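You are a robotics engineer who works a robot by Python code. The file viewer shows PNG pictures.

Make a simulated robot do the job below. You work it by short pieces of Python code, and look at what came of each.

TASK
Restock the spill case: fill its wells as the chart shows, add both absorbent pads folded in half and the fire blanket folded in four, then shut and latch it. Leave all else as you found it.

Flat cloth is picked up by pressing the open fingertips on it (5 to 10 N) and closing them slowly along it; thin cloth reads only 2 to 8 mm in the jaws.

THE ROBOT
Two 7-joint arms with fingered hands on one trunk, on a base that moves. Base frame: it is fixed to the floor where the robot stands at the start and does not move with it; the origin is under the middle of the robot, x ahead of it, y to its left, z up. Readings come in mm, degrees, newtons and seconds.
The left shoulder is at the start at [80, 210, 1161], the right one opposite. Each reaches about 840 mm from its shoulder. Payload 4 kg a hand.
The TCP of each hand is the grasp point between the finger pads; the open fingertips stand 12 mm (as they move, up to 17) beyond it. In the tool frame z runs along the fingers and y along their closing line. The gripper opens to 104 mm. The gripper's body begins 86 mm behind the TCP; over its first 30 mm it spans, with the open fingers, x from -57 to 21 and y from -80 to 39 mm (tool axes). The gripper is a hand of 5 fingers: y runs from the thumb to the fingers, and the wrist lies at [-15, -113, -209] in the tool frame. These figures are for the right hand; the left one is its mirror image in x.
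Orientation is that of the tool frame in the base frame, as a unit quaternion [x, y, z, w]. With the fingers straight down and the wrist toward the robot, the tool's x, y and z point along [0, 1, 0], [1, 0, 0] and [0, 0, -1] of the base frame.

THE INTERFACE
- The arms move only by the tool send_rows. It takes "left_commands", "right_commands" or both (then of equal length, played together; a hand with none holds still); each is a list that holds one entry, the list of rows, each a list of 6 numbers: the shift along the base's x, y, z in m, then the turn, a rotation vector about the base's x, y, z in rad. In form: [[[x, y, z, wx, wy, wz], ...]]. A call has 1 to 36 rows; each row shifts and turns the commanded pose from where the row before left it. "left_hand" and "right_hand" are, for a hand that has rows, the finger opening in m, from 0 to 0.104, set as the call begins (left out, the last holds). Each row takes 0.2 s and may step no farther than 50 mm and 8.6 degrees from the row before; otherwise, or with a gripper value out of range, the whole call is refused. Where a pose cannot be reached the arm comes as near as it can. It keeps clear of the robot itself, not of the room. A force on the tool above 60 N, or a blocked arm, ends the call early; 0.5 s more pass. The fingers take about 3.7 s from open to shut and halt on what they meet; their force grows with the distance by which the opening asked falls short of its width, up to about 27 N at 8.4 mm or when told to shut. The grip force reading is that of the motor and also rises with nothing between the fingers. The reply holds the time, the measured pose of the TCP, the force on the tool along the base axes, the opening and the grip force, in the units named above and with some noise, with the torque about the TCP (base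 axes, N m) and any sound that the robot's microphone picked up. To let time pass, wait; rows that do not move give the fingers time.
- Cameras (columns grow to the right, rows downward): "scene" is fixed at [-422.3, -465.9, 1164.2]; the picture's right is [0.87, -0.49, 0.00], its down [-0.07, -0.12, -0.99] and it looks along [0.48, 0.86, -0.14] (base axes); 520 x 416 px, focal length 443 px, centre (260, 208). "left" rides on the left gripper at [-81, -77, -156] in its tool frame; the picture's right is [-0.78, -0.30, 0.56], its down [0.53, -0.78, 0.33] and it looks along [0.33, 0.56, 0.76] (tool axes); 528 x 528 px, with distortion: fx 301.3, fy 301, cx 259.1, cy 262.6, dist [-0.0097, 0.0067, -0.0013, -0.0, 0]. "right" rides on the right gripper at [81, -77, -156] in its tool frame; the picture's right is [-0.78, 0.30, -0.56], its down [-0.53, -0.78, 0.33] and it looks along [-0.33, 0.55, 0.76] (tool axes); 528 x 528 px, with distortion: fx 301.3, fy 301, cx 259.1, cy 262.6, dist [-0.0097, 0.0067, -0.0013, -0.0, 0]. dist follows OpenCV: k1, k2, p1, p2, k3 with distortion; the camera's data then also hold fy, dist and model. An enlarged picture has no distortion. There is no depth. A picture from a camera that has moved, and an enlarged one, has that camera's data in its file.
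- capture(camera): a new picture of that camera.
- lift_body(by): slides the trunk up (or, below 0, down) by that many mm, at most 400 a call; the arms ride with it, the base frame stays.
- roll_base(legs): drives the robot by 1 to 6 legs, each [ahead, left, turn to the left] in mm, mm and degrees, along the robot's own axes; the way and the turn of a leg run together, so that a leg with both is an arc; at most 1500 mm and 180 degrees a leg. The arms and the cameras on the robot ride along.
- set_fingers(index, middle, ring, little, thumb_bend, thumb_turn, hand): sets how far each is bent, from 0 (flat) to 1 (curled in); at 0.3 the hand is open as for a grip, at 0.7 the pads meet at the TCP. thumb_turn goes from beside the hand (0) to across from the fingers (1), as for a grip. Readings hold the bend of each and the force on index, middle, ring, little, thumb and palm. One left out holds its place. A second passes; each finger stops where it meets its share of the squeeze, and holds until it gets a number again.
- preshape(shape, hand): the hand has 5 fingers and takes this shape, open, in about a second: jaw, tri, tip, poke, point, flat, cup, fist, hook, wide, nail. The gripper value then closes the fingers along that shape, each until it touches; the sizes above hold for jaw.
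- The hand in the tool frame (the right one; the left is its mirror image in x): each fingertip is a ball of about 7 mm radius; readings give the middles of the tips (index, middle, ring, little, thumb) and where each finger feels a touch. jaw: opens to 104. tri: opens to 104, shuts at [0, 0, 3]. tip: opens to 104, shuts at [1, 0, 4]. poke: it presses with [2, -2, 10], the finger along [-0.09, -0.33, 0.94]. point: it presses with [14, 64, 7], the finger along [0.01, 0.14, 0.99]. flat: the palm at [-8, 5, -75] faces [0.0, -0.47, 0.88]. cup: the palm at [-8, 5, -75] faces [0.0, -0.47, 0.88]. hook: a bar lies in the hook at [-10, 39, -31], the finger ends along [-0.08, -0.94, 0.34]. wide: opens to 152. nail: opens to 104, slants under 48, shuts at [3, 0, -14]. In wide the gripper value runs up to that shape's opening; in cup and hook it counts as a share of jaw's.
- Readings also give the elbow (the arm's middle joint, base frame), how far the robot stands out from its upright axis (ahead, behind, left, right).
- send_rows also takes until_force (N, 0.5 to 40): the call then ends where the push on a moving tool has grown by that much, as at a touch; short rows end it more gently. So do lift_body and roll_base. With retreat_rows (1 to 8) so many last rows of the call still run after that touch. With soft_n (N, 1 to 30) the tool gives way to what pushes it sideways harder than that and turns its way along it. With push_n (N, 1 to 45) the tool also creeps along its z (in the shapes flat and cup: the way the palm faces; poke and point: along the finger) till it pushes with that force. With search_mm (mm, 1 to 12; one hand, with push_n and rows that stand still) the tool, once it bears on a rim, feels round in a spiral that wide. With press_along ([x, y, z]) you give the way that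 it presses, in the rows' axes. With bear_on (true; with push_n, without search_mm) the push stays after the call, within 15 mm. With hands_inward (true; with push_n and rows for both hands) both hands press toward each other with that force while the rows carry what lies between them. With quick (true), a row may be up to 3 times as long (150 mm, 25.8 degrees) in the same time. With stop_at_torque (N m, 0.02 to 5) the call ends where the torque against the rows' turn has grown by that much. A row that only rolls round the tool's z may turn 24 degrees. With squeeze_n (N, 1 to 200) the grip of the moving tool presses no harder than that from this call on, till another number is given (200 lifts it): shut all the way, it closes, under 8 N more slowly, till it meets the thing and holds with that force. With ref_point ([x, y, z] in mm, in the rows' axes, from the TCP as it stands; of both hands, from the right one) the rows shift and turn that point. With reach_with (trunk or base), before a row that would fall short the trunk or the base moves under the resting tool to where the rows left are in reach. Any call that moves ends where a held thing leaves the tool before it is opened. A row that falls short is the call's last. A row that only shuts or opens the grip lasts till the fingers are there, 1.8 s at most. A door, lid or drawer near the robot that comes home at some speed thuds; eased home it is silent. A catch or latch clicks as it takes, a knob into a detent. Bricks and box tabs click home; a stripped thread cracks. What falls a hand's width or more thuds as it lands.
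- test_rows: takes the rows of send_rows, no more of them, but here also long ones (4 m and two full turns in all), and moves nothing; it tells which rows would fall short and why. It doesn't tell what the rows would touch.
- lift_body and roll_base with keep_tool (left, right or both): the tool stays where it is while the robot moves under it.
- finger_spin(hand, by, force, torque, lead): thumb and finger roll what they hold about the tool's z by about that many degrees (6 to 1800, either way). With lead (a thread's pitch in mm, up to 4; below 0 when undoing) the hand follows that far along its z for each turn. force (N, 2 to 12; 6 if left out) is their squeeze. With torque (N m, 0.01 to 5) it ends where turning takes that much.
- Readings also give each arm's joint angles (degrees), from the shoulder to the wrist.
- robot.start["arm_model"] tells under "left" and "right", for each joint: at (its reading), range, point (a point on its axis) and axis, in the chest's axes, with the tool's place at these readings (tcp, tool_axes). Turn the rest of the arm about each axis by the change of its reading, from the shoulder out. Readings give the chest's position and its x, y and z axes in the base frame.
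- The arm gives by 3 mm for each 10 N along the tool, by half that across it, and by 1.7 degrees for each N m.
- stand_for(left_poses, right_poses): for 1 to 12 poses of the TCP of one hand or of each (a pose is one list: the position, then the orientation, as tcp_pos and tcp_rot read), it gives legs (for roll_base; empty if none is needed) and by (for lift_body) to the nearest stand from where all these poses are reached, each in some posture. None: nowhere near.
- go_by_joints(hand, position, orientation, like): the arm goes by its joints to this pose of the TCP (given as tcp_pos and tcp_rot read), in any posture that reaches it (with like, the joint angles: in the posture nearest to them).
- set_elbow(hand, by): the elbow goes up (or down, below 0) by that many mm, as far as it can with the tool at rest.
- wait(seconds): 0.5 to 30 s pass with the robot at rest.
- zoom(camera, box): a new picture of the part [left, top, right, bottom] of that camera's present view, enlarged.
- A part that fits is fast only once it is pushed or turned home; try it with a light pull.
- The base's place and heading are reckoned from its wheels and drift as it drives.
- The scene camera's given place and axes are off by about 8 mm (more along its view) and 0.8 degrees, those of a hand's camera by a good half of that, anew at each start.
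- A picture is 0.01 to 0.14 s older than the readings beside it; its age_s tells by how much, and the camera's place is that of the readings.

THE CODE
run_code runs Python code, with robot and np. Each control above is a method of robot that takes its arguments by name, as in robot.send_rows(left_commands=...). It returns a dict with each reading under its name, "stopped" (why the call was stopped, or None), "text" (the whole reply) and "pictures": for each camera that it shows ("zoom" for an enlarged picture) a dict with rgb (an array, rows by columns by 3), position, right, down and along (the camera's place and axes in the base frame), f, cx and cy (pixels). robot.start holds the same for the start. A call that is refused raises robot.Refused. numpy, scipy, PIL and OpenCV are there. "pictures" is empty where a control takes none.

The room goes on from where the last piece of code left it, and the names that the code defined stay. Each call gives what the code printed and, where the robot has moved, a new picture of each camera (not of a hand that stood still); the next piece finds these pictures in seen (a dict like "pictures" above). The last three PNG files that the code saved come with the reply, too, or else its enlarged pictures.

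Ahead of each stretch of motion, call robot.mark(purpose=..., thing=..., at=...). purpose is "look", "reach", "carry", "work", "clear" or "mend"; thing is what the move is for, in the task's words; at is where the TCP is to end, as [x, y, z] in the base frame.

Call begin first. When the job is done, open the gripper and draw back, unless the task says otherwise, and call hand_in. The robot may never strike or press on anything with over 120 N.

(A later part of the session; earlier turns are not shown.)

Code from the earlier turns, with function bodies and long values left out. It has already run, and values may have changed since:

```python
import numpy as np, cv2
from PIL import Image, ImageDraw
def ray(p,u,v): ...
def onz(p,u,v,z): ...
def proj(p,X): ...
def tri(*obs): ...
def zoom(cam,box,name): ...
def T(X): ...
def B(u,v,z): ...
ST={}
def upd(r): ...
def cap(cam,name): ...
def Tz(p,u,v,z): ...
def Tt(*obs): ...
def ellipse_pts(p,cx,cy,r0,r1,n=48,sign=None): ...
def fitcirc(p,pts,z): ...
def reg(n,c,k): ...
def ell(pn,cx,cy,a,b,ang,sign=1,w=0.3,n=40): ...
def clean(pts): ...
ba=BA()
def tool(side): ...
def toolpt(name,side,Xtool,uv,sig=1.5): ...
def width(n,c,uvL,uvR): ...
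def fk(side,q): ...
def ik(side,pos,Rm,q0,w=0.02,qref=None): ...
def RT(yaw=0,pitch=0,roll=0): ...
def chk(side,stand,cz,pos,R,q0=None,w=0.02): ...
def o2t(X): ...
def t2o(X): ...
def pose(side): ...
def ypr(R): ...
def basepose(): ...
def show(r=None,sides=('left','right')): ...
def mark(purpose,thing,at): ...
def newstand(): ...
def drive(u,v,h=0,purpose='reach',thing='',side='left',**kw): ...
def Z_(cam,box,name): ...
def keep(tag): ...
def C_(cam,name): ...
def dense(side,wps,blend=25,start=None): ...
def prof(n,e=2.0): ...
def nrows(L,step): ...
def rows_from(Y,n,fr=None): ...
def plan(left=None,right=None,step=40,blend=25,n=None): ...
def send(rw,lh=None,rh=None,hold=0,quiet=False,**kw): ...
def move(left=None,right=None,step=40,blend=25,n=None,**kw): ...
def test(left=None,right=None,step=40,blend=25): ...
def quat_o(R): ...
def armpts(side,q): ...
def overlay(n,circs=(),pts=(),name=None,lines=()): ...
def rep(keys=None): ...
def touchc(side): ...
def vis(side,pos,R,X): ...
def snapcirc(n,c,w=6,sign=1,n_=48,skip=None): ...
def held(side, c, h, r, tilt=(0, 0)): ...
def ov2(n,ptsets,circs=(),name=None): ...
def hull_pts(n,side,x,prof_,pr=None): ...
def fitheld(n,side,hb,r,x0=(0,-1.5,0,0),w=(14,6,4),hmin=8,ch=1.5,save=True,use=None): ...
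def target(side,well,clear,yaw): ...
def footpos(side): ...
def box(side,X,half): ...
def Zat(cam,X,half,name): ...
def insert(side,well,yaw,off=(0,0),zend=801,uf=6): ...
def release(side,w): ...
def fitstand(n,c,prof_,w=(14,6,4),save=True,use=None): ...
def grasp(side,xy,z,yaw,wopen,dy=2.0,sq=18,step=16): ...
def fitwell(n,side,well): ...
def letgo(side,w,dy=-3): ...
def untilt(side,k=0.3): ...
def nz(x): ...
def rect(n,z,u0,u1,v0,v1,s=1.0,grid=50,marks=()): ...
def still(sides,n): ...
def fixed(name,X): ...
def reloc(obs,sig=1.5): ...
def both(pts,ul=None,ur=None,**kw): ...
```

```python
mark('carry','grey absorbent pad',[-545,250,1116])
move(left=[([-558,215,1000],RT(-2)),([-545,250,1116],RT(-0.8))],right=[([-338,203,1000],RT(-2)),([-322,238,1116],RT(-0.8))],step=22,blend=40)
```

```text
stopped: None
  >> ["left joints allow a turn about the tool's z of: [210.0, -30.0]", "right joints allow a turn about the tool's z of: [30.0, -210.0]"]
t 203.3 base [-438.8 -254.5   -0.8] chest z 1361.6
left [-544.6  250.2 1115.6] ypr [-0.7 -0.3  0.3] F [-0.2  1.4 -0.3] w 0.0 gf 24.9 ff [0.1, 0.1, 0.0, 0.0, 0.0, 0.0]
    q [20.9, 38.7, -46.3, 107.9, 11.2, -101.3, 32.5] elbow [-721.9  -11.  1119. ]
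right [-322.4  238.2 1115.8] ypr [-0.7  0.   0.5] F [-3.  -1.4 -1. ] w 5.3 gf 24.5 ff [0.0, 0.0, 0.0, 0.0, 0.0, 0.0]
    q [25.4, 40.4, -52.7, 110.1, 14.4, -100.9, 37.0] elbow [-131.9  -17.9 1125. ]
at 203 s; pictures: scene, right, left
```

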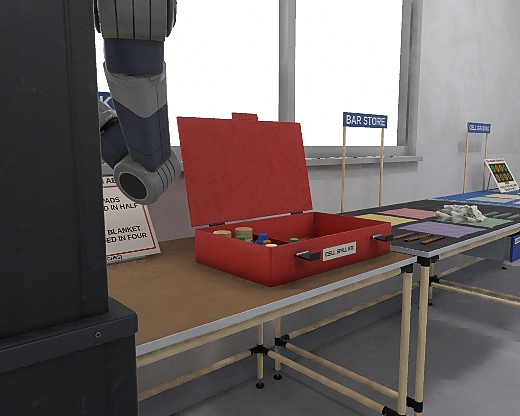

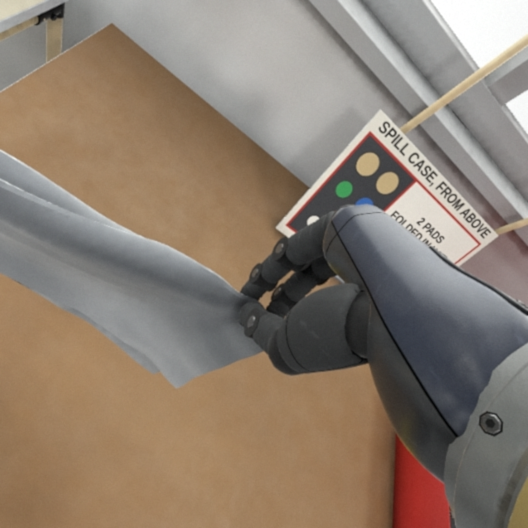

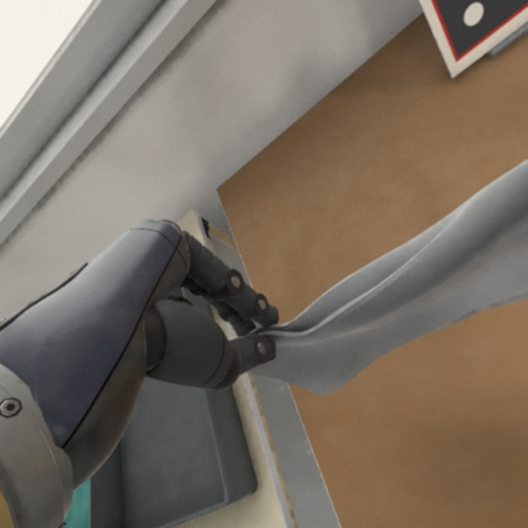

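```python
show(drive(655,-250,0,'carry','grey absorbent pad'))
upd(robot.wait(seconds=0.5))
Z_('scene',[260,110,400,222],'s36a')
```

```text
stopped: None
t 209.5 base [ 657.3 -227.5    2.2] chest z 1361.6
left [ 525.5  272.5 1115.9] ypr [ 2.1 -0.3  0.2] F [ 0.3  0.  -0.7] w 0.0 gf 25.5 ff [0.0, 0.0, 0.0, 0.0, 0.1, 0.0]
    q [20.8, 38.7, -46.3, 108.0, 11.2, -101.4, 32.6] elbow [ 361.7    3.6 1119. ]
right [ 747.8  271.2 1115.9] ypr [ 2.  -0.1  0.2] F [-1.  -0.6  0.4] w 5.3 gf 24.8 ff [0.1, 0.0, 0.0, 0.0, 0.1, 0.1]
    q [25.4, 40.4, -52.8, 110.1, 14.3, -101.1, 37.0] elbow [ 952.1   25.1 1126. ]
at 210 s; pictures: scene, right, left, s36a.png
```

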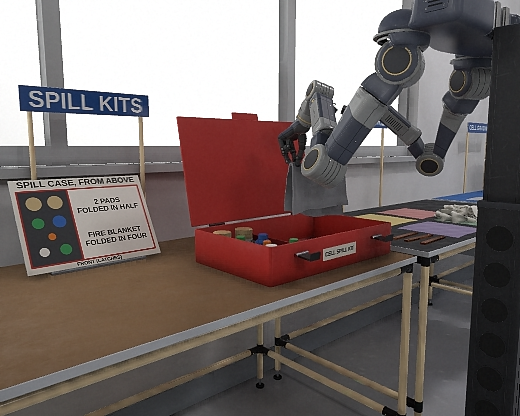

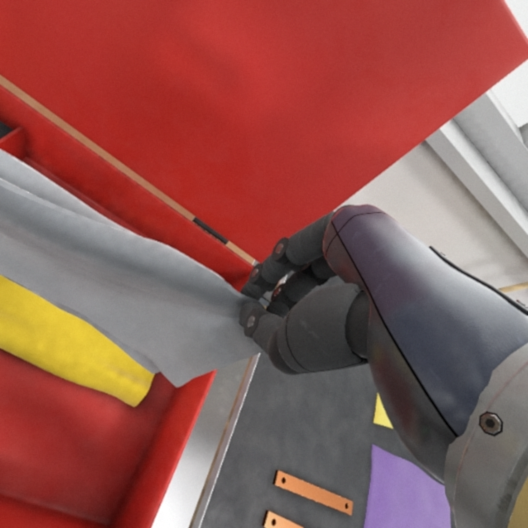

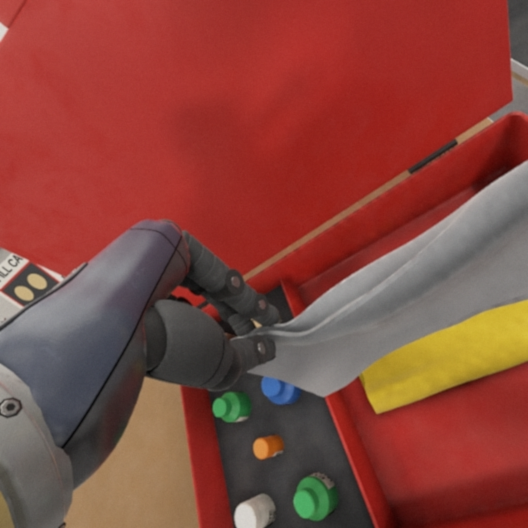

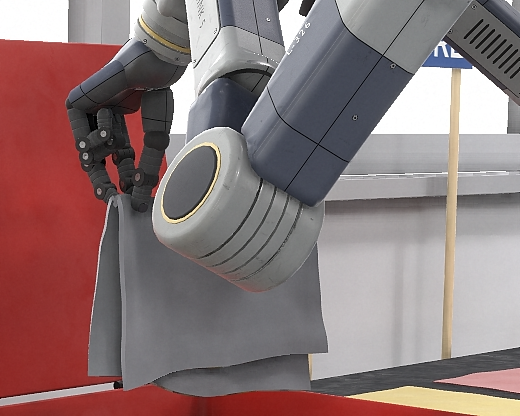

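```python
keep('36')
reloc([('left36','top_white',(247,519)),('left36','top_greenF',(309,499)),('left36','top_orange',(262,447)),('left36','top_greenM',(222,408)),('left36','lidBR',(512,100)),('right36','divT',(21,128)),('left36','divT',(283,279))])
Z_('right',[100,300,220,420],'r36a')
Z_('left',[260,300,380,420],'l36a')
print(ba.onplane('s36a',[(327,352),(310,390),(123,390),(88,375),(200,368),(200,396)],1,pose('left')[0][1]))
```

```text
stand [  -9.4 -375.5   11.3] res px [[0.6, 0.8], [-2.2, 4.1], [-0.2, 0.8], [-0.5, -1.8], [-0.6, -0.9], [2.7, 1.6], [-1.6, -0.7]]
t 210.1 base [ 660.  -237.     1.6] chest z 1361.6
left [ 534.2  264.4 1116. ] ypr [ 1.5 -0.3  0.2] F [ 0.8  0.  -0.3] w 0.0 gf 25.1 ff [0.0, 0.0, 0.0, 0.1, 0.0, 0.0]
    q [20.8, 38.7, -46.3, 108.0, 11.2, -101.4, 32.6] elbow [ 366.8   -3.  1119. ]
right [ 756.5  261.  1115.9] ypr [ 1.5 -0.1  0.4] F [-1.4 -1.5 -0.2] w 5.3 gf 24.5 ff [0.1, 0.0, 0.0, 0.0, 0.0, 0.1]
    q [25.4, 40.5, -52.8, 110.1, 14.3, -101.1, 37.0] elbow [ 957.3   12.7 1126. ]
[[822.2 264.4 952.2]
 [796.2 264.4 916.4]
 [528.6 264.4 944.5]
 [484.9 264.4 962.2]
 [630.9 264.4 954.4]
 [631.4 264.4 928.1]]
at 211 s; pictures: r36a.png, l36a.png
```

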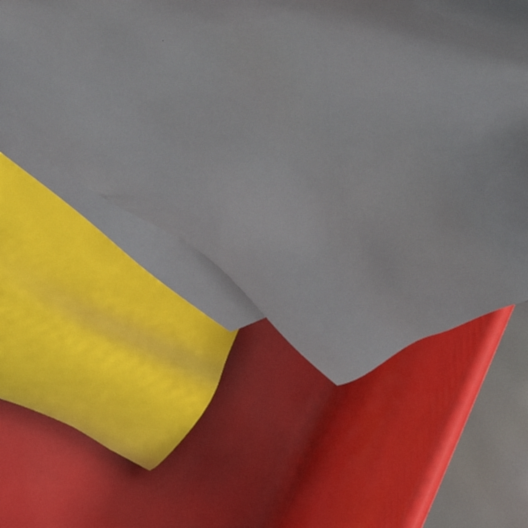

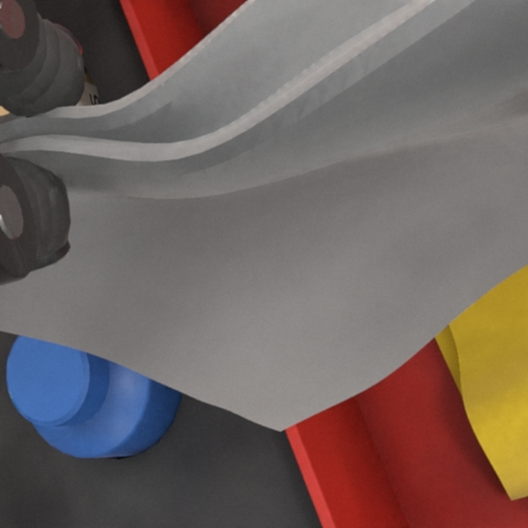

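```python
print('R front',ba.tri(('s36a',327,352),('r36a',338,385)))
print('R rear',ba.tri(('s36a',310,390),('r36a',233,332)))
print('L front',ba.tri(('s36a',123,390),('l36a',282,431)))
Z_('scene',[275,185,355,225],'s36b')
```

```text
R front (array([775.1, 227.1, 960.1]), [1.5, 1.5])
R rear (array([756.5, 232.5, 924.2]), [1.3, 1.3])
L front (array([496.1, 231.1, 951.2]), [1.5, 1.5])
at 211 s; pictures: s36b.png
```

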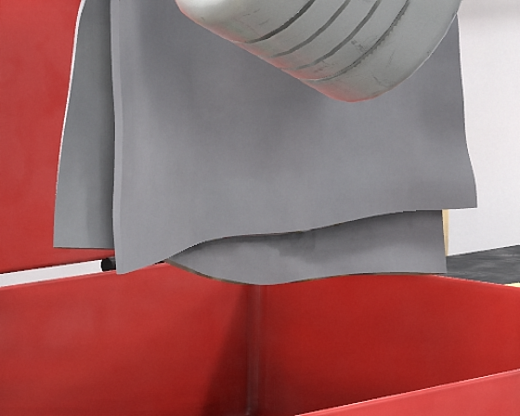

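```python
def two(pts,**kw):
    # pts: (uL,vL,zL,uR,vR,zR,pitch)
    return move(left=[([a,b_,c],RT(0,pt)) for a,b_,c,d,e,f,pt in pts],right=[([d,e,f],RT(0,pt)) for a,b_,c,d,e,f,pt in pts],**kw)
mark('carry','grey absorbent pad',[535,380,845])
two([(545,247,1030,767,241,1030,0),(545,250,1004,767,244,1004,0),(543,262,997,765,256,997,0),(533,265,974,755,257,974,0)],step=14,blend=8)
```

```text
stopped: None
  >> ["left joints allow a turn about the tool's z of: [200.0, -80.0]", "right joints allow a turn about the tool's z of: [70.0, -210.0]"]
t 214.4 base [ 660.  -237.     1.6] chest z 1361.9
left [533.  265.4 974. ] ypr [-0.   0.1  0.1] F [ 1.6  0.5 -0.3] w 0.0 gf 24.7 ff [0.0, 0.1, 0.0, 0.0, 0.1, 0.0]
    q [30.8, 18.5, -55.2, 97.7, -0.5, -74.3, 26.2] elbow [ 388.4  -99.1 1074. ]
right [754.8 257.  973.7] ypr [0.1 0.  0.1] F [-1.  -0.1  0.6] w 5.3 gf 25.0 ff [0.0, 0.1, 0.0, 0.0, 0.0, 0.1]
    q [36.2, 18.9, -64.6, 100.0, -2.5, -76.3, 33.4] elbow [ 933.2  -87.5 1075. ]
at 214 s; pictures: scene, right, left
```

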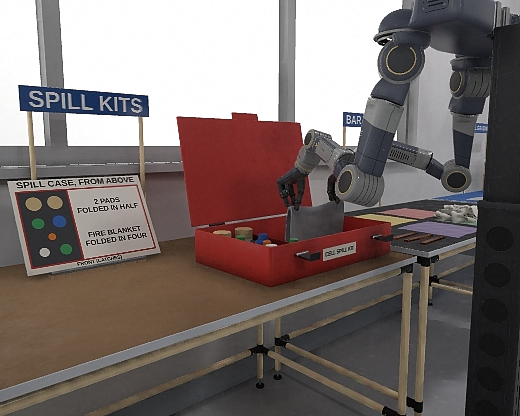

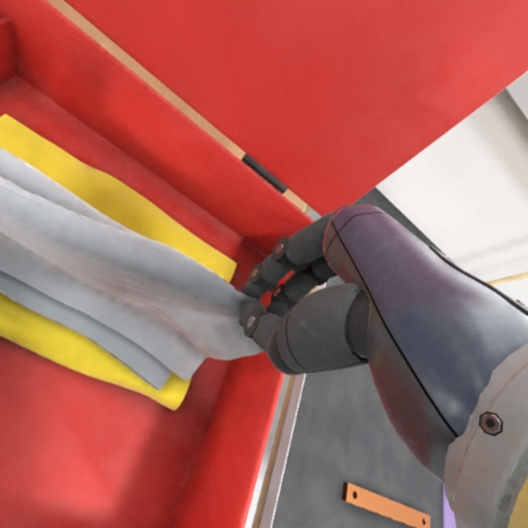

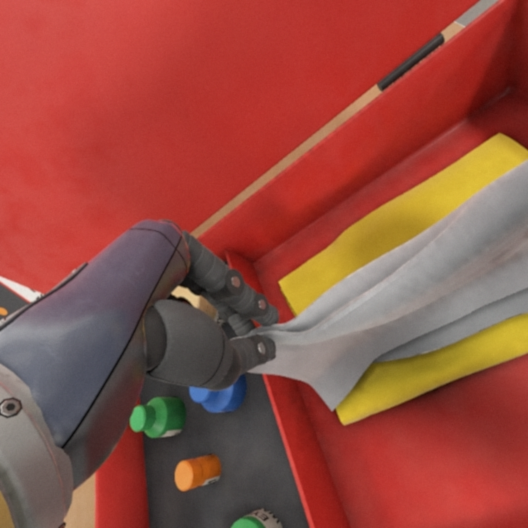

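```python
keep('37')
Z_('right',[60,270,240,450],'r37a')
Z_('left',[290,290,470,470],'l37a')
Image.fromarray(np.hstack([rect(n,820,460,840,140,420,1.4) for n in('left37','right37')])).save('rect.png')
```

```text
at 217 s; pictures: r37a.png, l37a.png, rect.png
```

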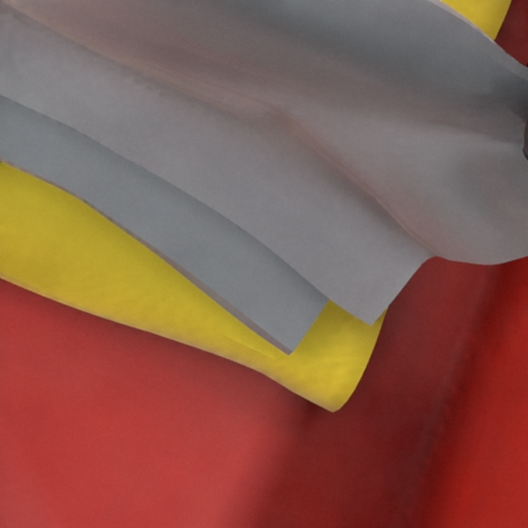

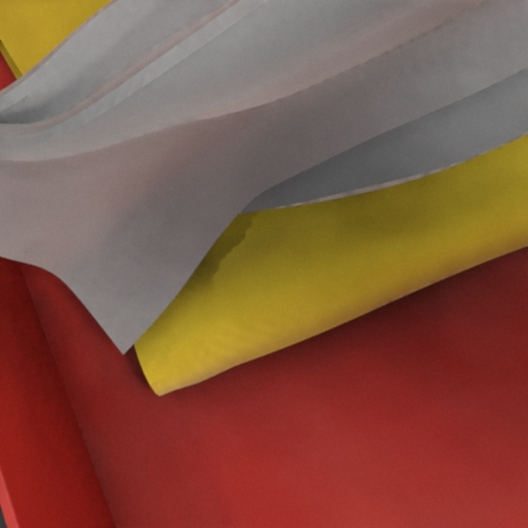

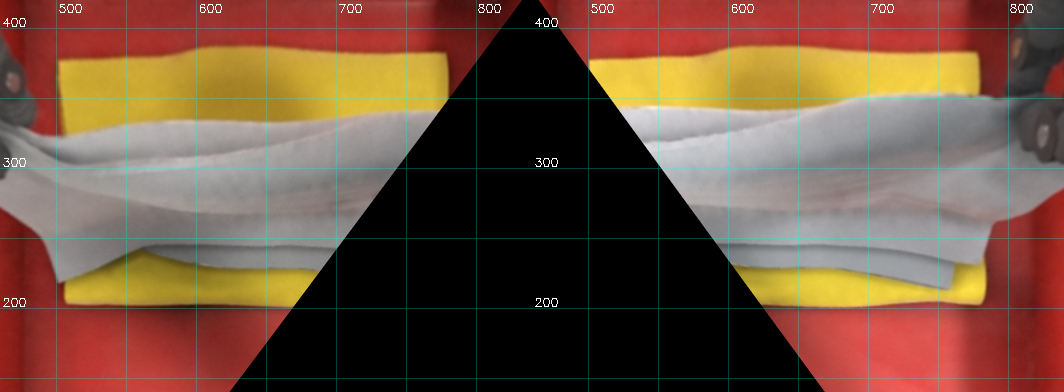

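```python
two([(526,280,956,747,264,956,0),(529,330,902,749,316,902,0)],step=14,blend=10)
keep('38')
for k,c in (('left','left38'),('right','right38')): C_(k,c)
Image.fromarray(np.hstack([rect(n,824,460,840,140,420,1.4) for n in('left38','right38')])).save('rect.png')
```

```text
stopped: None
  >> ["left joints allow a turn about the tool's z of: [110.0, -100.0]", "right joints allow a turn about the tool's z of: [110.0, -120.0]"]
t 222.4 base [ 660.  -237.     1.6] chest z 1361.7
left [529.6 329.7 902.6] ypr [-0.   0.   0.1] F [ 0.3  1.8 -0.5] w 0.0 gf 25.0 ff [0.0, 0.1, 0.1, 0.0, 0.1, 0.0]
    q [23.2, 26.8, -52.6, 74.2, 3.2, -58.0, 30.1] elbow [ 380.9  -54.7 1088. ]
right [749.2 315.8 902. ] ypr [0.1 0.  0.1] F [-1.1 -1.8  0.4] w 5.3 gf 24.8 ff [0.0, 0.0, 0.1, 0.0, 0.0, 0.1]
    q [27.7, 26.7, -62.6, 77.9, 0.9, -60.6, 39.8] elbow [ 939.7  -45.  1090. ]
at 223 s; pictures: scene, right, left, left38.png, right38.png, rect.png
```

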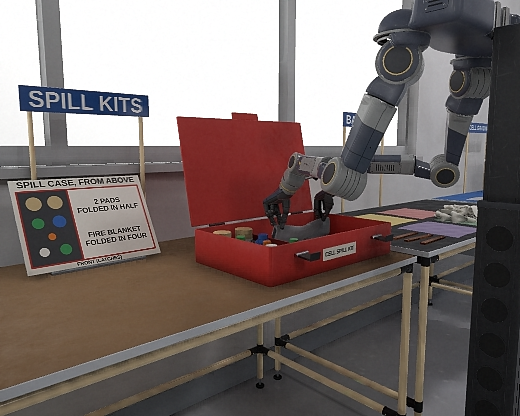

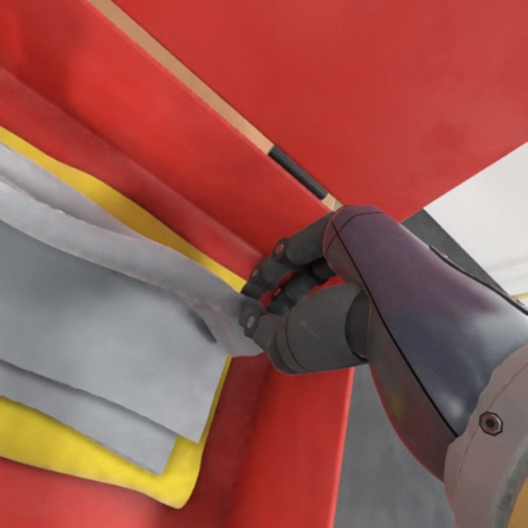

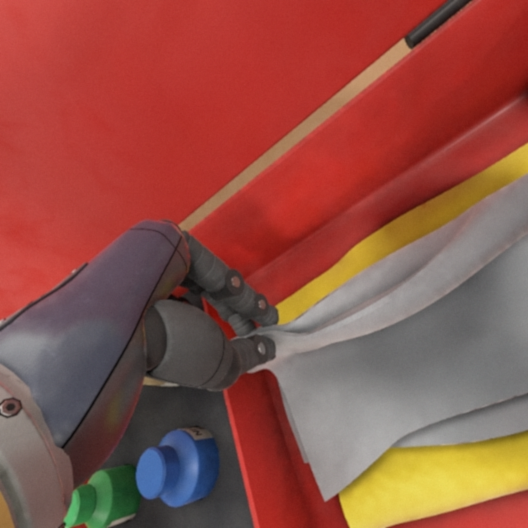

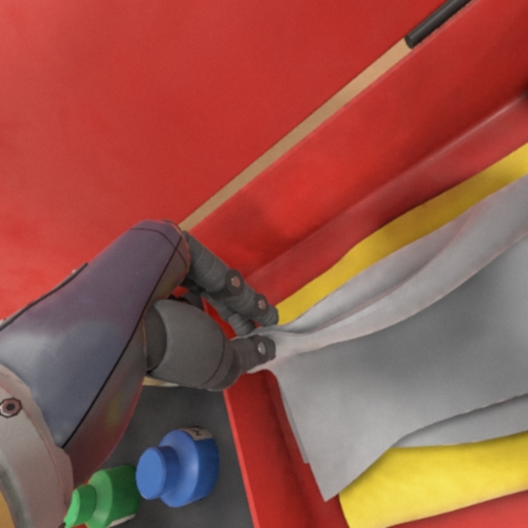

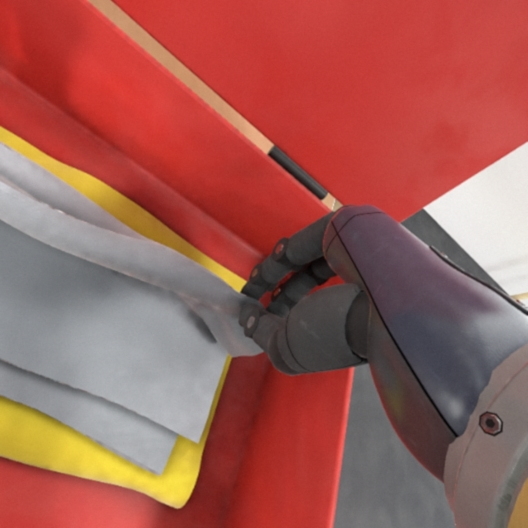

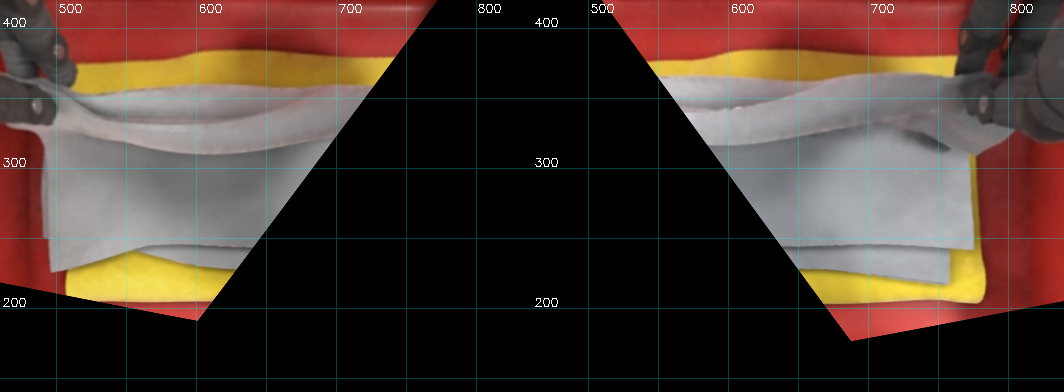

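```python
two([(533,388,849,752,374,847,8)],step=14)
mark('clear','grey absorbent pad',[535,330,990])
r=send(still(('left','right'),5),lh=26,rh=30,quiet=True);print(ST['left_gripper_width'],ST['right_gripper_width'],ST['left_finger forces'],ST['right_finger forces'])
two([(533,382,890,753,370,890,8),(535,300,985,755,300,985,0)],step=30,blend=40)
for k,c in (('left','left39'),('right','right39')): C_(k,c)
Image.fromarray(np.hstack([rect(n,824,460,840,140,440,1.4) for n in('left39','right39')])).save('rect.png')
```

```text
stopped: None
  >> ["left joints allow a turn about the tool's z of: [30.0, -70.0]", "right joints allow a turn about the tool's z of: [80.0, -30.0]"]
t 227.4 base [ 660.  -237.     1.6] chest z 1361.7
left [532.6 387.8 848.3] ypr [-0.   7.7 -0.1] F [-0.1  1.5  0.7] w 0.0 gf 25.0 ff [0.0, 0.0, 0.0, 0.0, 0.0, 0.0]
    q [14.1, 31.9, -50.2, 52.2, -3.3, -36.3, 40.4] elbow [ 393.3  -23.6 1100. ]
right [751.9 374.3 847.2] ypr [-0.2  7.9 -0.2] F [-1.5 -1.1  0.9] w 5.3 gf 25.3 ff [0.0, 0.0, 0.0, 0.1, 0.0, 0.1]
    q [18.6, 30.7, -59.6, 57.0, -7.9, -40.5, 51.4] elbow [ 926.9  -16.9 1099. ]
27.7 29.6 [0.1, 14.4, 0.1, 0.1, 0.0, 0.0] [0.0, 0.0, 0.0, 0.0, 0.0, 0.1]
stopped: None
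  >> ["left joints allow a turn about the tool's z of: [150.0, -150.0]", "right joints allow a turn about the tool's z of: [80.0, -180.0]"]
t 233.0 base [ 660.  -237.     1.6] chest z 1361.5
left [534.8 306.1 988.5] ypr [ 0.1 -0.3 -0.2] F [-0.1  2.7  0.9] w 27.7 gf 0.1 ff [0.0, 0.0, 0.1, 0.1, 0.1, 0.0]
    q [24.6, 28.1, -51.4, 90.5, 5.3, -75.0, 28.9] elbow [ 376.6  -50.8 1091. ]
right [755.2 300.7 985.1] ypr [0.1 0.1 0.1] F [-0.1  0.1 -0.8] w 29.3 gf 0.1 ff [0.0, 0.0, 0.0, 0.0, 0.0, 0.0]
    q [30.1, 29.6, -61.6, 92.6, 4.6, -75.8, 37.0] elbow [ 949.7  -35.8 1096. ]
at 233 s; pictures: scene, right, left, left39.png, right39.png, rect.png
```

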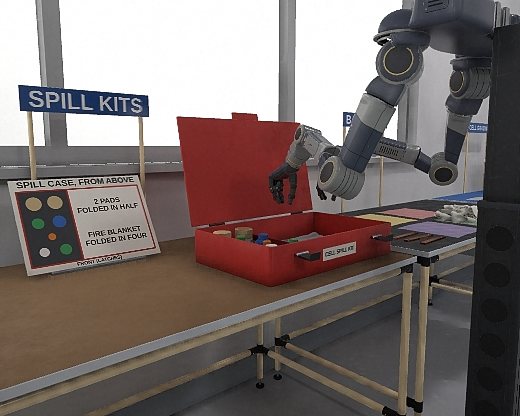

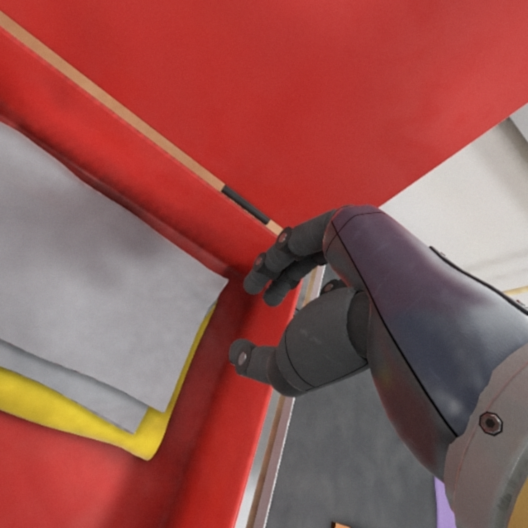

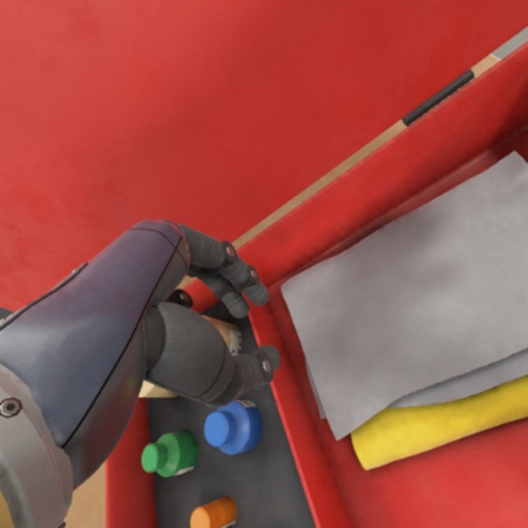

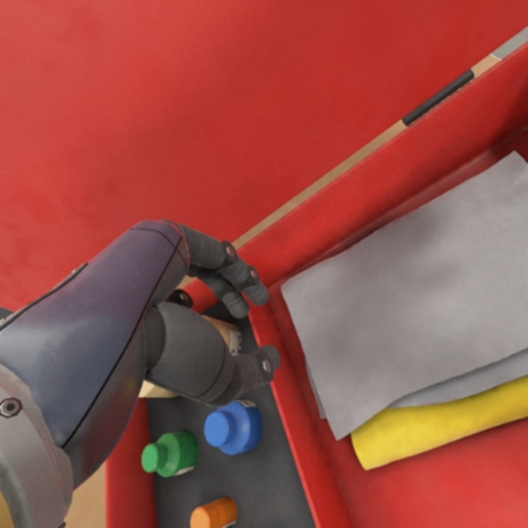

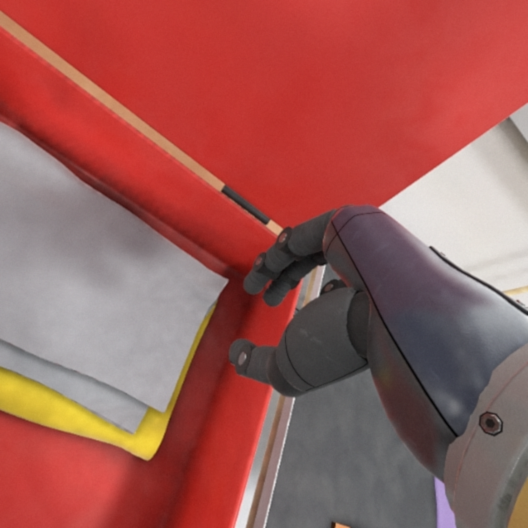

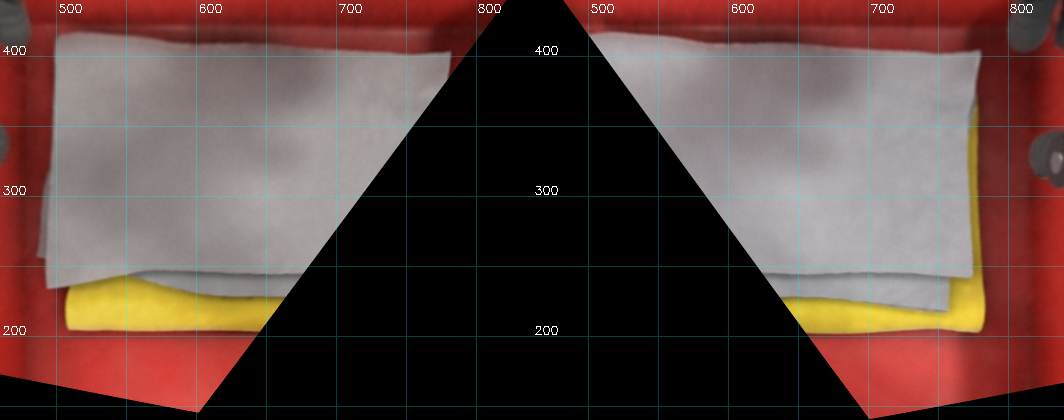

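```python
print('legs',ba.onz('left0',[(323,302),(199,151)],0),ba.onz('l0b',[(405,305)],0))
print('drawer',ba.onz('l0b',[(232,148),(320,255),(305,200)],740),ba.onplane('s26b',[(478,270),(470,400)],1,-60))
b=basepose();a=np.radians(90+b[2]);F=np.array([np.cos(a),np.sin(a)]);Lf=np.array([-np.sin(a),np.cos(a)])
d1=np.array([720,-345])-b[:2];d2=np.array([1745,-345])-np.array([720,-345])
a2=np.radians(90)
legs=[[float(d1@F),float(d1@Lf),float(-b[2])],[0.0,float(-d2[0]),0.0]];print(legs)
```

```text
legs [[ 841.5   17.3    0. ]
 [2441.8   22.9    0. ]] [2444.1   18.4    0. ]
drawer [[2340.2    4.   740. ]
 [1467.5  -28.7  740. ]
 [1691.9  -69.3  740. ]] [[1553.9  -60.   777.9]
 [1558.8  -60.   666. ]]
[[-109.60362750863405, -56.918314708219214, -1.6063002201133827], [0.0, -1025.0, 0.0]]
at 233 s; pictures: none, as the robot has not moved
```

```python
mark('reach','fire blanket',[1620,195,985])
r=robot.roll_base(legs=legs);upd(r);newstand();show(r)
```

```text
stopped: None
t 239.6 base [1738.9 -344.2    0.4] chest z 1361.4
left [1623.5  200.5  989. ] ypr [-1.  -0.  -0.2] F [-0.8  1.3  1.2] w 27.7 gf 0.0 ff [0.0, 0.0, 0.0, 0.0, 0.1, 0.0]
    q [24.7, 28.0, -51.5, 90.7, 5.1, -74.8, 28.8] elbow [1459.2 -154.9 1091. ]
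right [1844.3  190.8  985.2] ypr [-1.   0.1  0.1] F [ 0.  -1.3 -0.2] w 29.3 gf 0.0 ff [0.0, 0.0, 0.1, 0.0, 0.1, 0.0]
    q [30.1, 29.5, -61.6, 92.6, 4.6, -75.7, 37.0] elbow [2033.4 -149.2 1096. ]
at 240 s; pictures: scene, right, left
```

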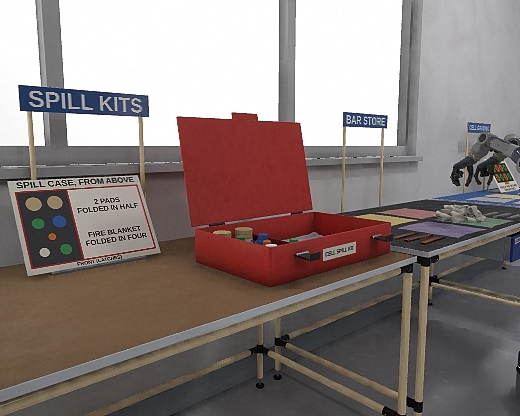

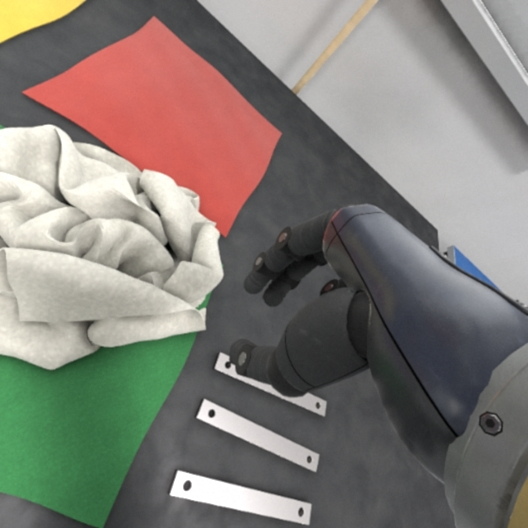

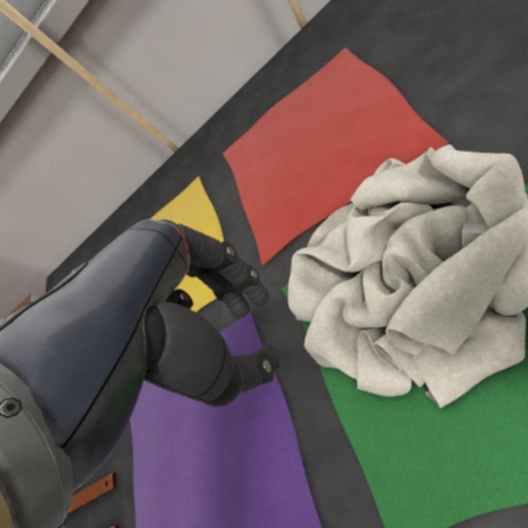

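```python
keep('40')
Z_('left',[268,130,528,420],'l40a')
Z_('right',[0,110,260,380],'r40a')
Z_('scene',[430,190,494,241],'s40a')
```

```text
at 240 s; pictures: l40a.png, r40a.png, s40a.png
```

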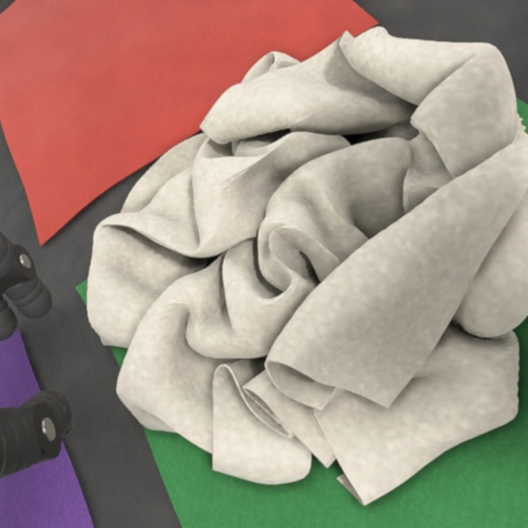

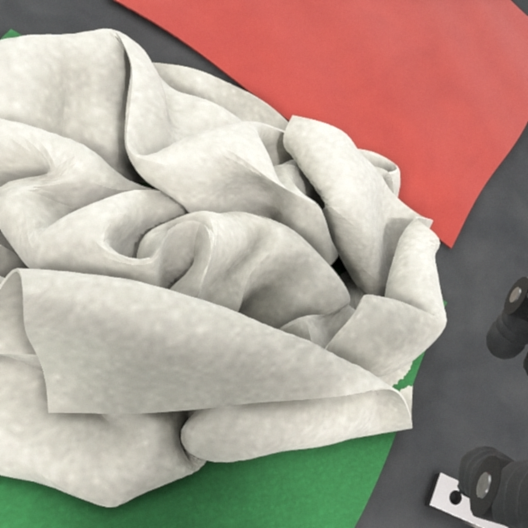

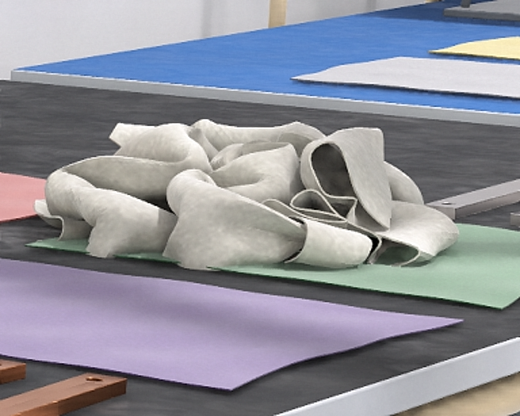

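```python
Z_('left',[335,130,475,270],'l40b')
Z_('left',[345,290,475,420],'l40c')
Z_('right',[115,150,245,280],'r40b')
```

```text
at 240 s; pictures: l40b.png, l40c.png, r40b.png
```

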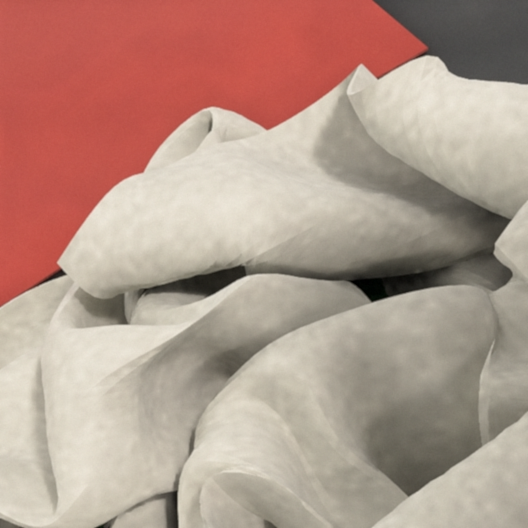

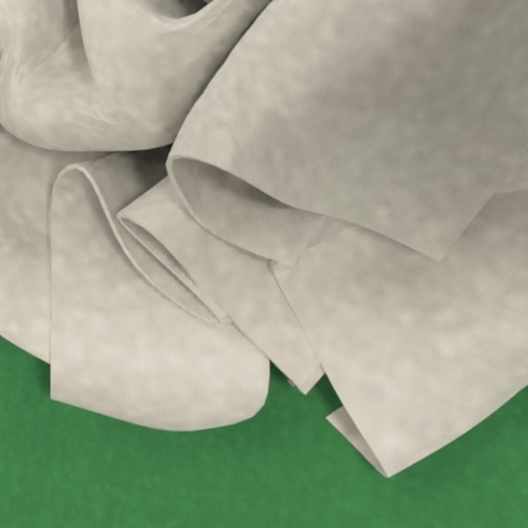

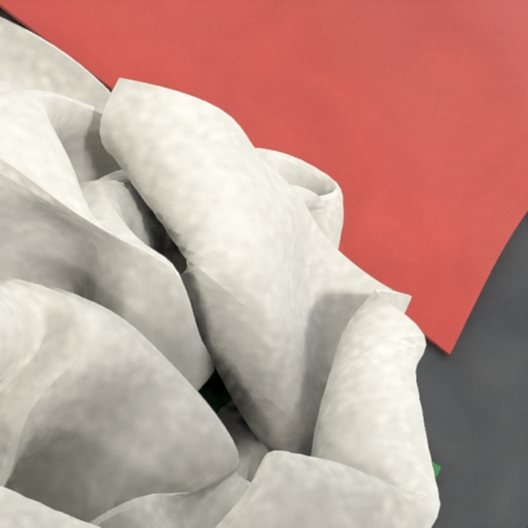

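```python
Z_('left',[275,215,395,335],'l40d')
Z_('right',[110,240,240,370],'r40c')
Z_('right',[0,115,140,255],'r40d')
```

```text
at 240 s; pictures: l40d.png, r40c.png, r40d.png
```

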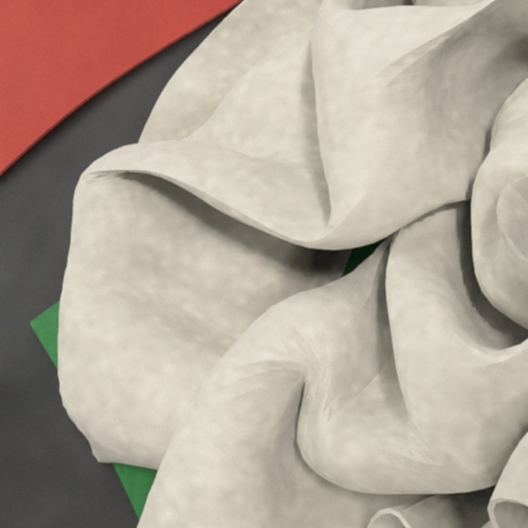

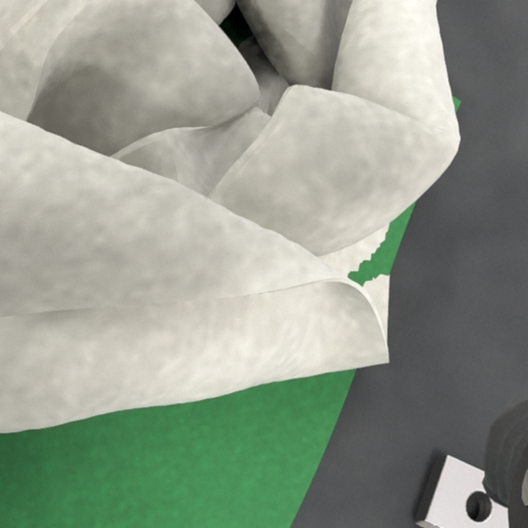

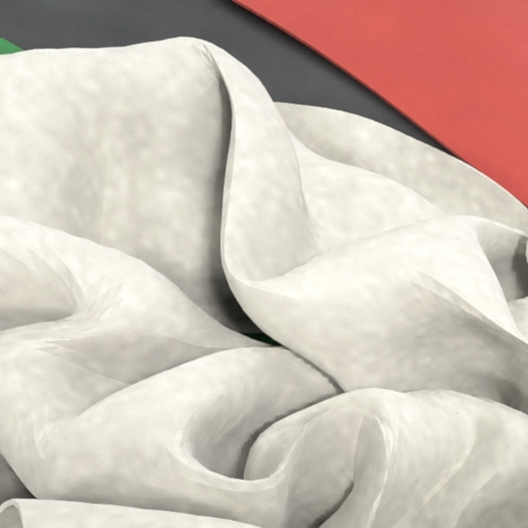

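```python
print('A',ba.tri(('l40c',440,261),('r40a',49,412)))
print('flap loop',ba.tri(('l40c',170,157),('r40a',20,270)))
print('tab1',ba.tri(('l40b',58,263),('r40b',119,78)),'tab2',ba.tri(('l40b',361,64),('r40b',411,296)))
print('red corners',ba.tri(('left40',345,47),('right40',282,133)),ba.tri(('left40',223,154),('right40',154,16)),ba.tri(('left40',264,264),('right40',23,92)))
def stereo(nl,nr,u0,u1,v0,v1,zs,s=1.0,win=9):
    best=None;C=[]
    for z in zs:
        a=cv2.cvtColor(rect(nl,z,u0,u1,v0,v1,s,0),cv2.COLOR_RGB2GRAY).astype(np.float32);b_=cv2.cvtColor(rect(nr,z,u0,u1,v0,v1,s,0),cv2.COLOR_RGB2GRAY).astype(np.float32)
        ok=((a>0)&(b_>0)).astype(np.float32);bl=lambda x:cv2.GaussianBlur(x,(0,0),win/2)
        a=a-cv2.GaussianBlur(a,(0,0),win);b_=b_-cv2.GaussianBlur(b_,(0,0),win)
        C.append(bl(a*b_)/np.sqrt(bl(a*a)*bl(b_*b_)+2)*(bl(ok)>0.98))
    C=np.array(C);return np.array(zs)[C.argmax(0)],C.max(0)
zz,cf=stereo('l40a','r40a',1570,1900,80,420,np.arange(795,890,1.5),1.5,9)
hm=cv2.applyColorMap(np.clip((zz-795)/90*255,0,255).astype(np.uint8),cv2.COLORMAP_TURBO)[...,::-1]*(cf>0.4)[...,None]
Image.fromarray(np.hstack([rect('l40a',850,1570,1900,80,420,1.5),rect('r40a',850,1570,1900,80,420,1.5),hm.astype(np.uint8)])).save('rect.png')
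```

```text
A (array([1715.1,  155.7,  820.1]), [0.2, 0.2])
flap loop (array([1681.3,  191.9,  862.4]), [0.5, 0.5])
tab1 (array([1721.9,  334.9,  858.7]), [0.5, 0.5]) tab2 (array([1821.8,  344.9,  839.2]), [0.4, 0.4])
red corners (array([1863.5,  641.9,  806.3]), [0.3, 0.3]) (array([1586.,  645.,  808.]), [0.7, 0.7]) (array([1582. ,  355.6,  823.7]), [0.2, 0.2])
at 240 s; pictures: rect.png
```

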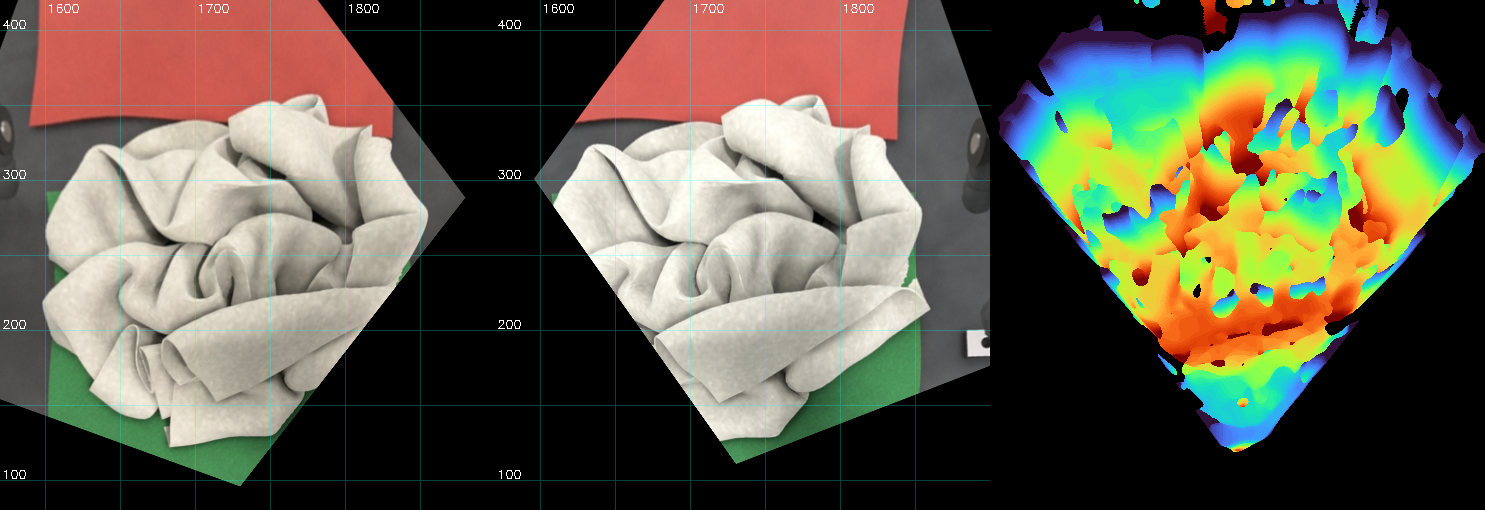

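```python
Z_('left',[360,220,500,360],'l40e');Z_('right',[0,200,140,340],'r40e')
u0,u1,v0,v1=1670,1790,150,270
zz,cf=stereo('l40e','r40e',u0,u1,v0,v1,np.arange(810,885,1.0),4,12)
hm=(cv2.applyColorMap(np.clip((zz-815)/65*255,0,255).astype(np.uint8),cv2.COLORMAP_TURBO)[...,::-1]*(cf>0.5)[...,None]).astype(np.uint8)
Image.fromarray(np.hstack([rect('l40e',860,u0,u1,v0,v1,4,10),rect('r40e',860,u0,u1,v0,v1,4,10),hm])).save('rect.png')
for u in (1695,1705,1715,1730):
    print(u,[(v,int(zz[int((v1-v)*4),int((u-u0)*4)]),round(float(cf[int((v1-v)*4),int((u-u0)*4)]),1)) for v in range(165,246,8)])
```

```text
1695 [(165, 810, 0.0), (173, 834, 0.1), (181, 869, 0.9), (189, 871, 0.8), (197, 867, 0.9), (205, 818, 0.8), (213, 875, 0.8), (221, 863, 0.9), (229, 878, 0.8), (237, 869, 0.9), (245, 861, 0.8)]
1705 [(165, 822, 0.7), (173, 846, 0.7), (181, 864, 0.9), (189, 868, 0.8), (197, 871, 0.9), (205, 867, 1.0), (213, 873, 0.7), (221, 842, 0.3), (229, 841, 0.5), (237, 840, 0.9), (245, 844, 0.9)]
1715 [(165, 833, 0.8), (173, 846, 0.6), (181, 853, 0.7), (189, 863, 0.9), (197, 869, 0.8), (205, 869, 1.0), (213, 874, 0.7), (221, 864, 0.9), (229, 863, 0.8), (237, 878, 0.8), (245, 810, 0.2)]
1730 [(165, 834, 0.9), (173, 841, 0.7), (181, 858, 0.6), (189, 865, 0.8), (197, 867, 0.6), (205, 874, 0.9), (213, 854, 0.8), (221, 833, 0.1), (229, 842, 0.9), (237, 862, 0.8), (245, 861, 0.9)]
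at 240 s; pictures: l40e.png, r40e.png, rect.png
```

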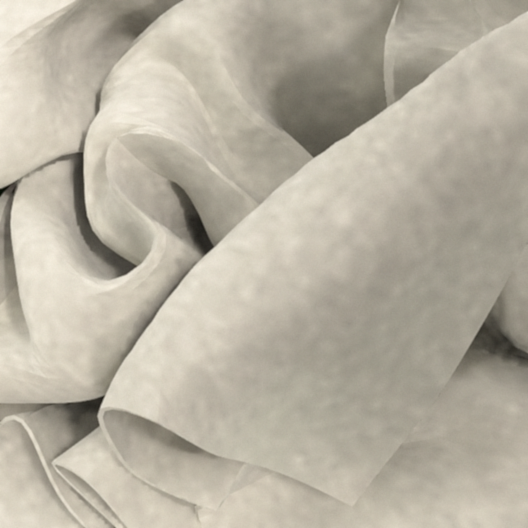

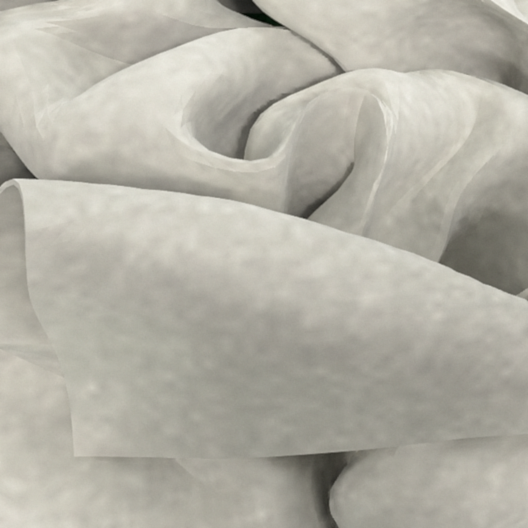

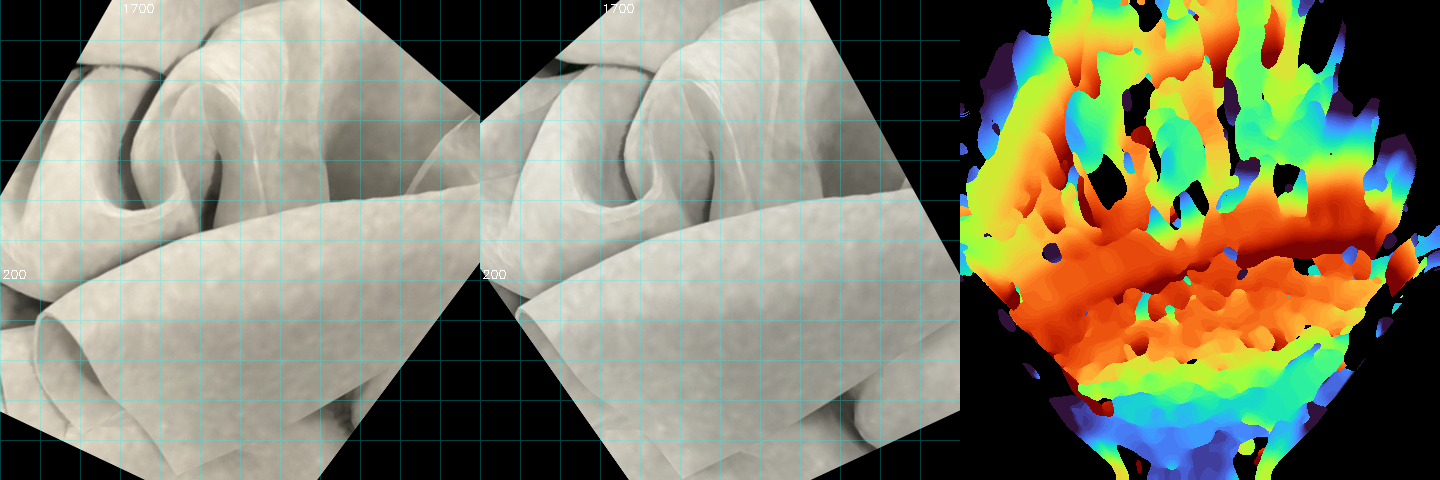

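```python
Rg=RT(22,20);tc=np.array([1708,184,850.]);tg=tc-4*Rg[:,2]
mark('reach','fire blanket',tg)
wl=[([1440,130,1040],RT(-45,15))];wr=[(tg-Rg[:,2]*45+[0,0,10],Rg)]
test(left=wl,right=wr)
move(left=wl,right=wr,rh=40,lh=64,step=34)
Zat('right',tc,70,'r41a');overlay('r41a',[],[tc,tc+Rg[:,1]*27.5+Rg[:,0]*8.5,tc+Rg[:,1]*27.5-Rg[:,0]*8.5,tc-Rg[:,1]*27.5]);
```

```text
8 rows: every row is in reach
left fingertips at the last pose, as now bent (base frame): [[1342.0, 791.0, 1041.0], [1327.0, 801.0, 1041.0], [1290.0, 775.0, 1091.0], [1279.0, 780.0, 1098.0], [1312.0, 762.0, 1031.0]]
right fingertips at the last pose, as now bent (base frame): [[1565.0, 884.0, 909.0], [1580.0, 894.0, 909.0], [1620.0, 863.0, 955.0], [1632.0, 867.0, 961.0], [1596.0, 854.0, 895.0]]
stopped: None
  >> ["left joints allow a turn about the tool's z of: [140.0, -130.0]", "right joints allow a turn about the tool's z of: [160.0, -330.0]"]
t 242.6 base [1738.9 -344.2    0.4] chest z 1361.5
left [1440.5  129.3 1039.4] ypr [-44.9  15.    0.2] F [1.5 0.8 0.9] w 62.3 gf 0.1 ff [0.1, 0.0, 0.0, 0.1, 0.1, 0.0]
    q [67.6, 26.3, -41.9, 92.4, 65.1, -86.4, -59.4] elbow [1412.9 -233.3 1086. ]
right [1715.7  168.7  906.1] ypr [22.2 20.  -0.2] F [-0.4 -1.5 -0.6] w 37.6 gf 0.1 ff [0.1, 0.0, 0.1, 0.1, 0.1, 0.0]
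    q [30.8, 13.4, -72.8, 81.5, -16.9, -33.6, 35.9] elbow [1997.6 -216.5 1068. ]
at 243 s; pictures: scene, right, left, r41a.png, ov_r41a.png
```

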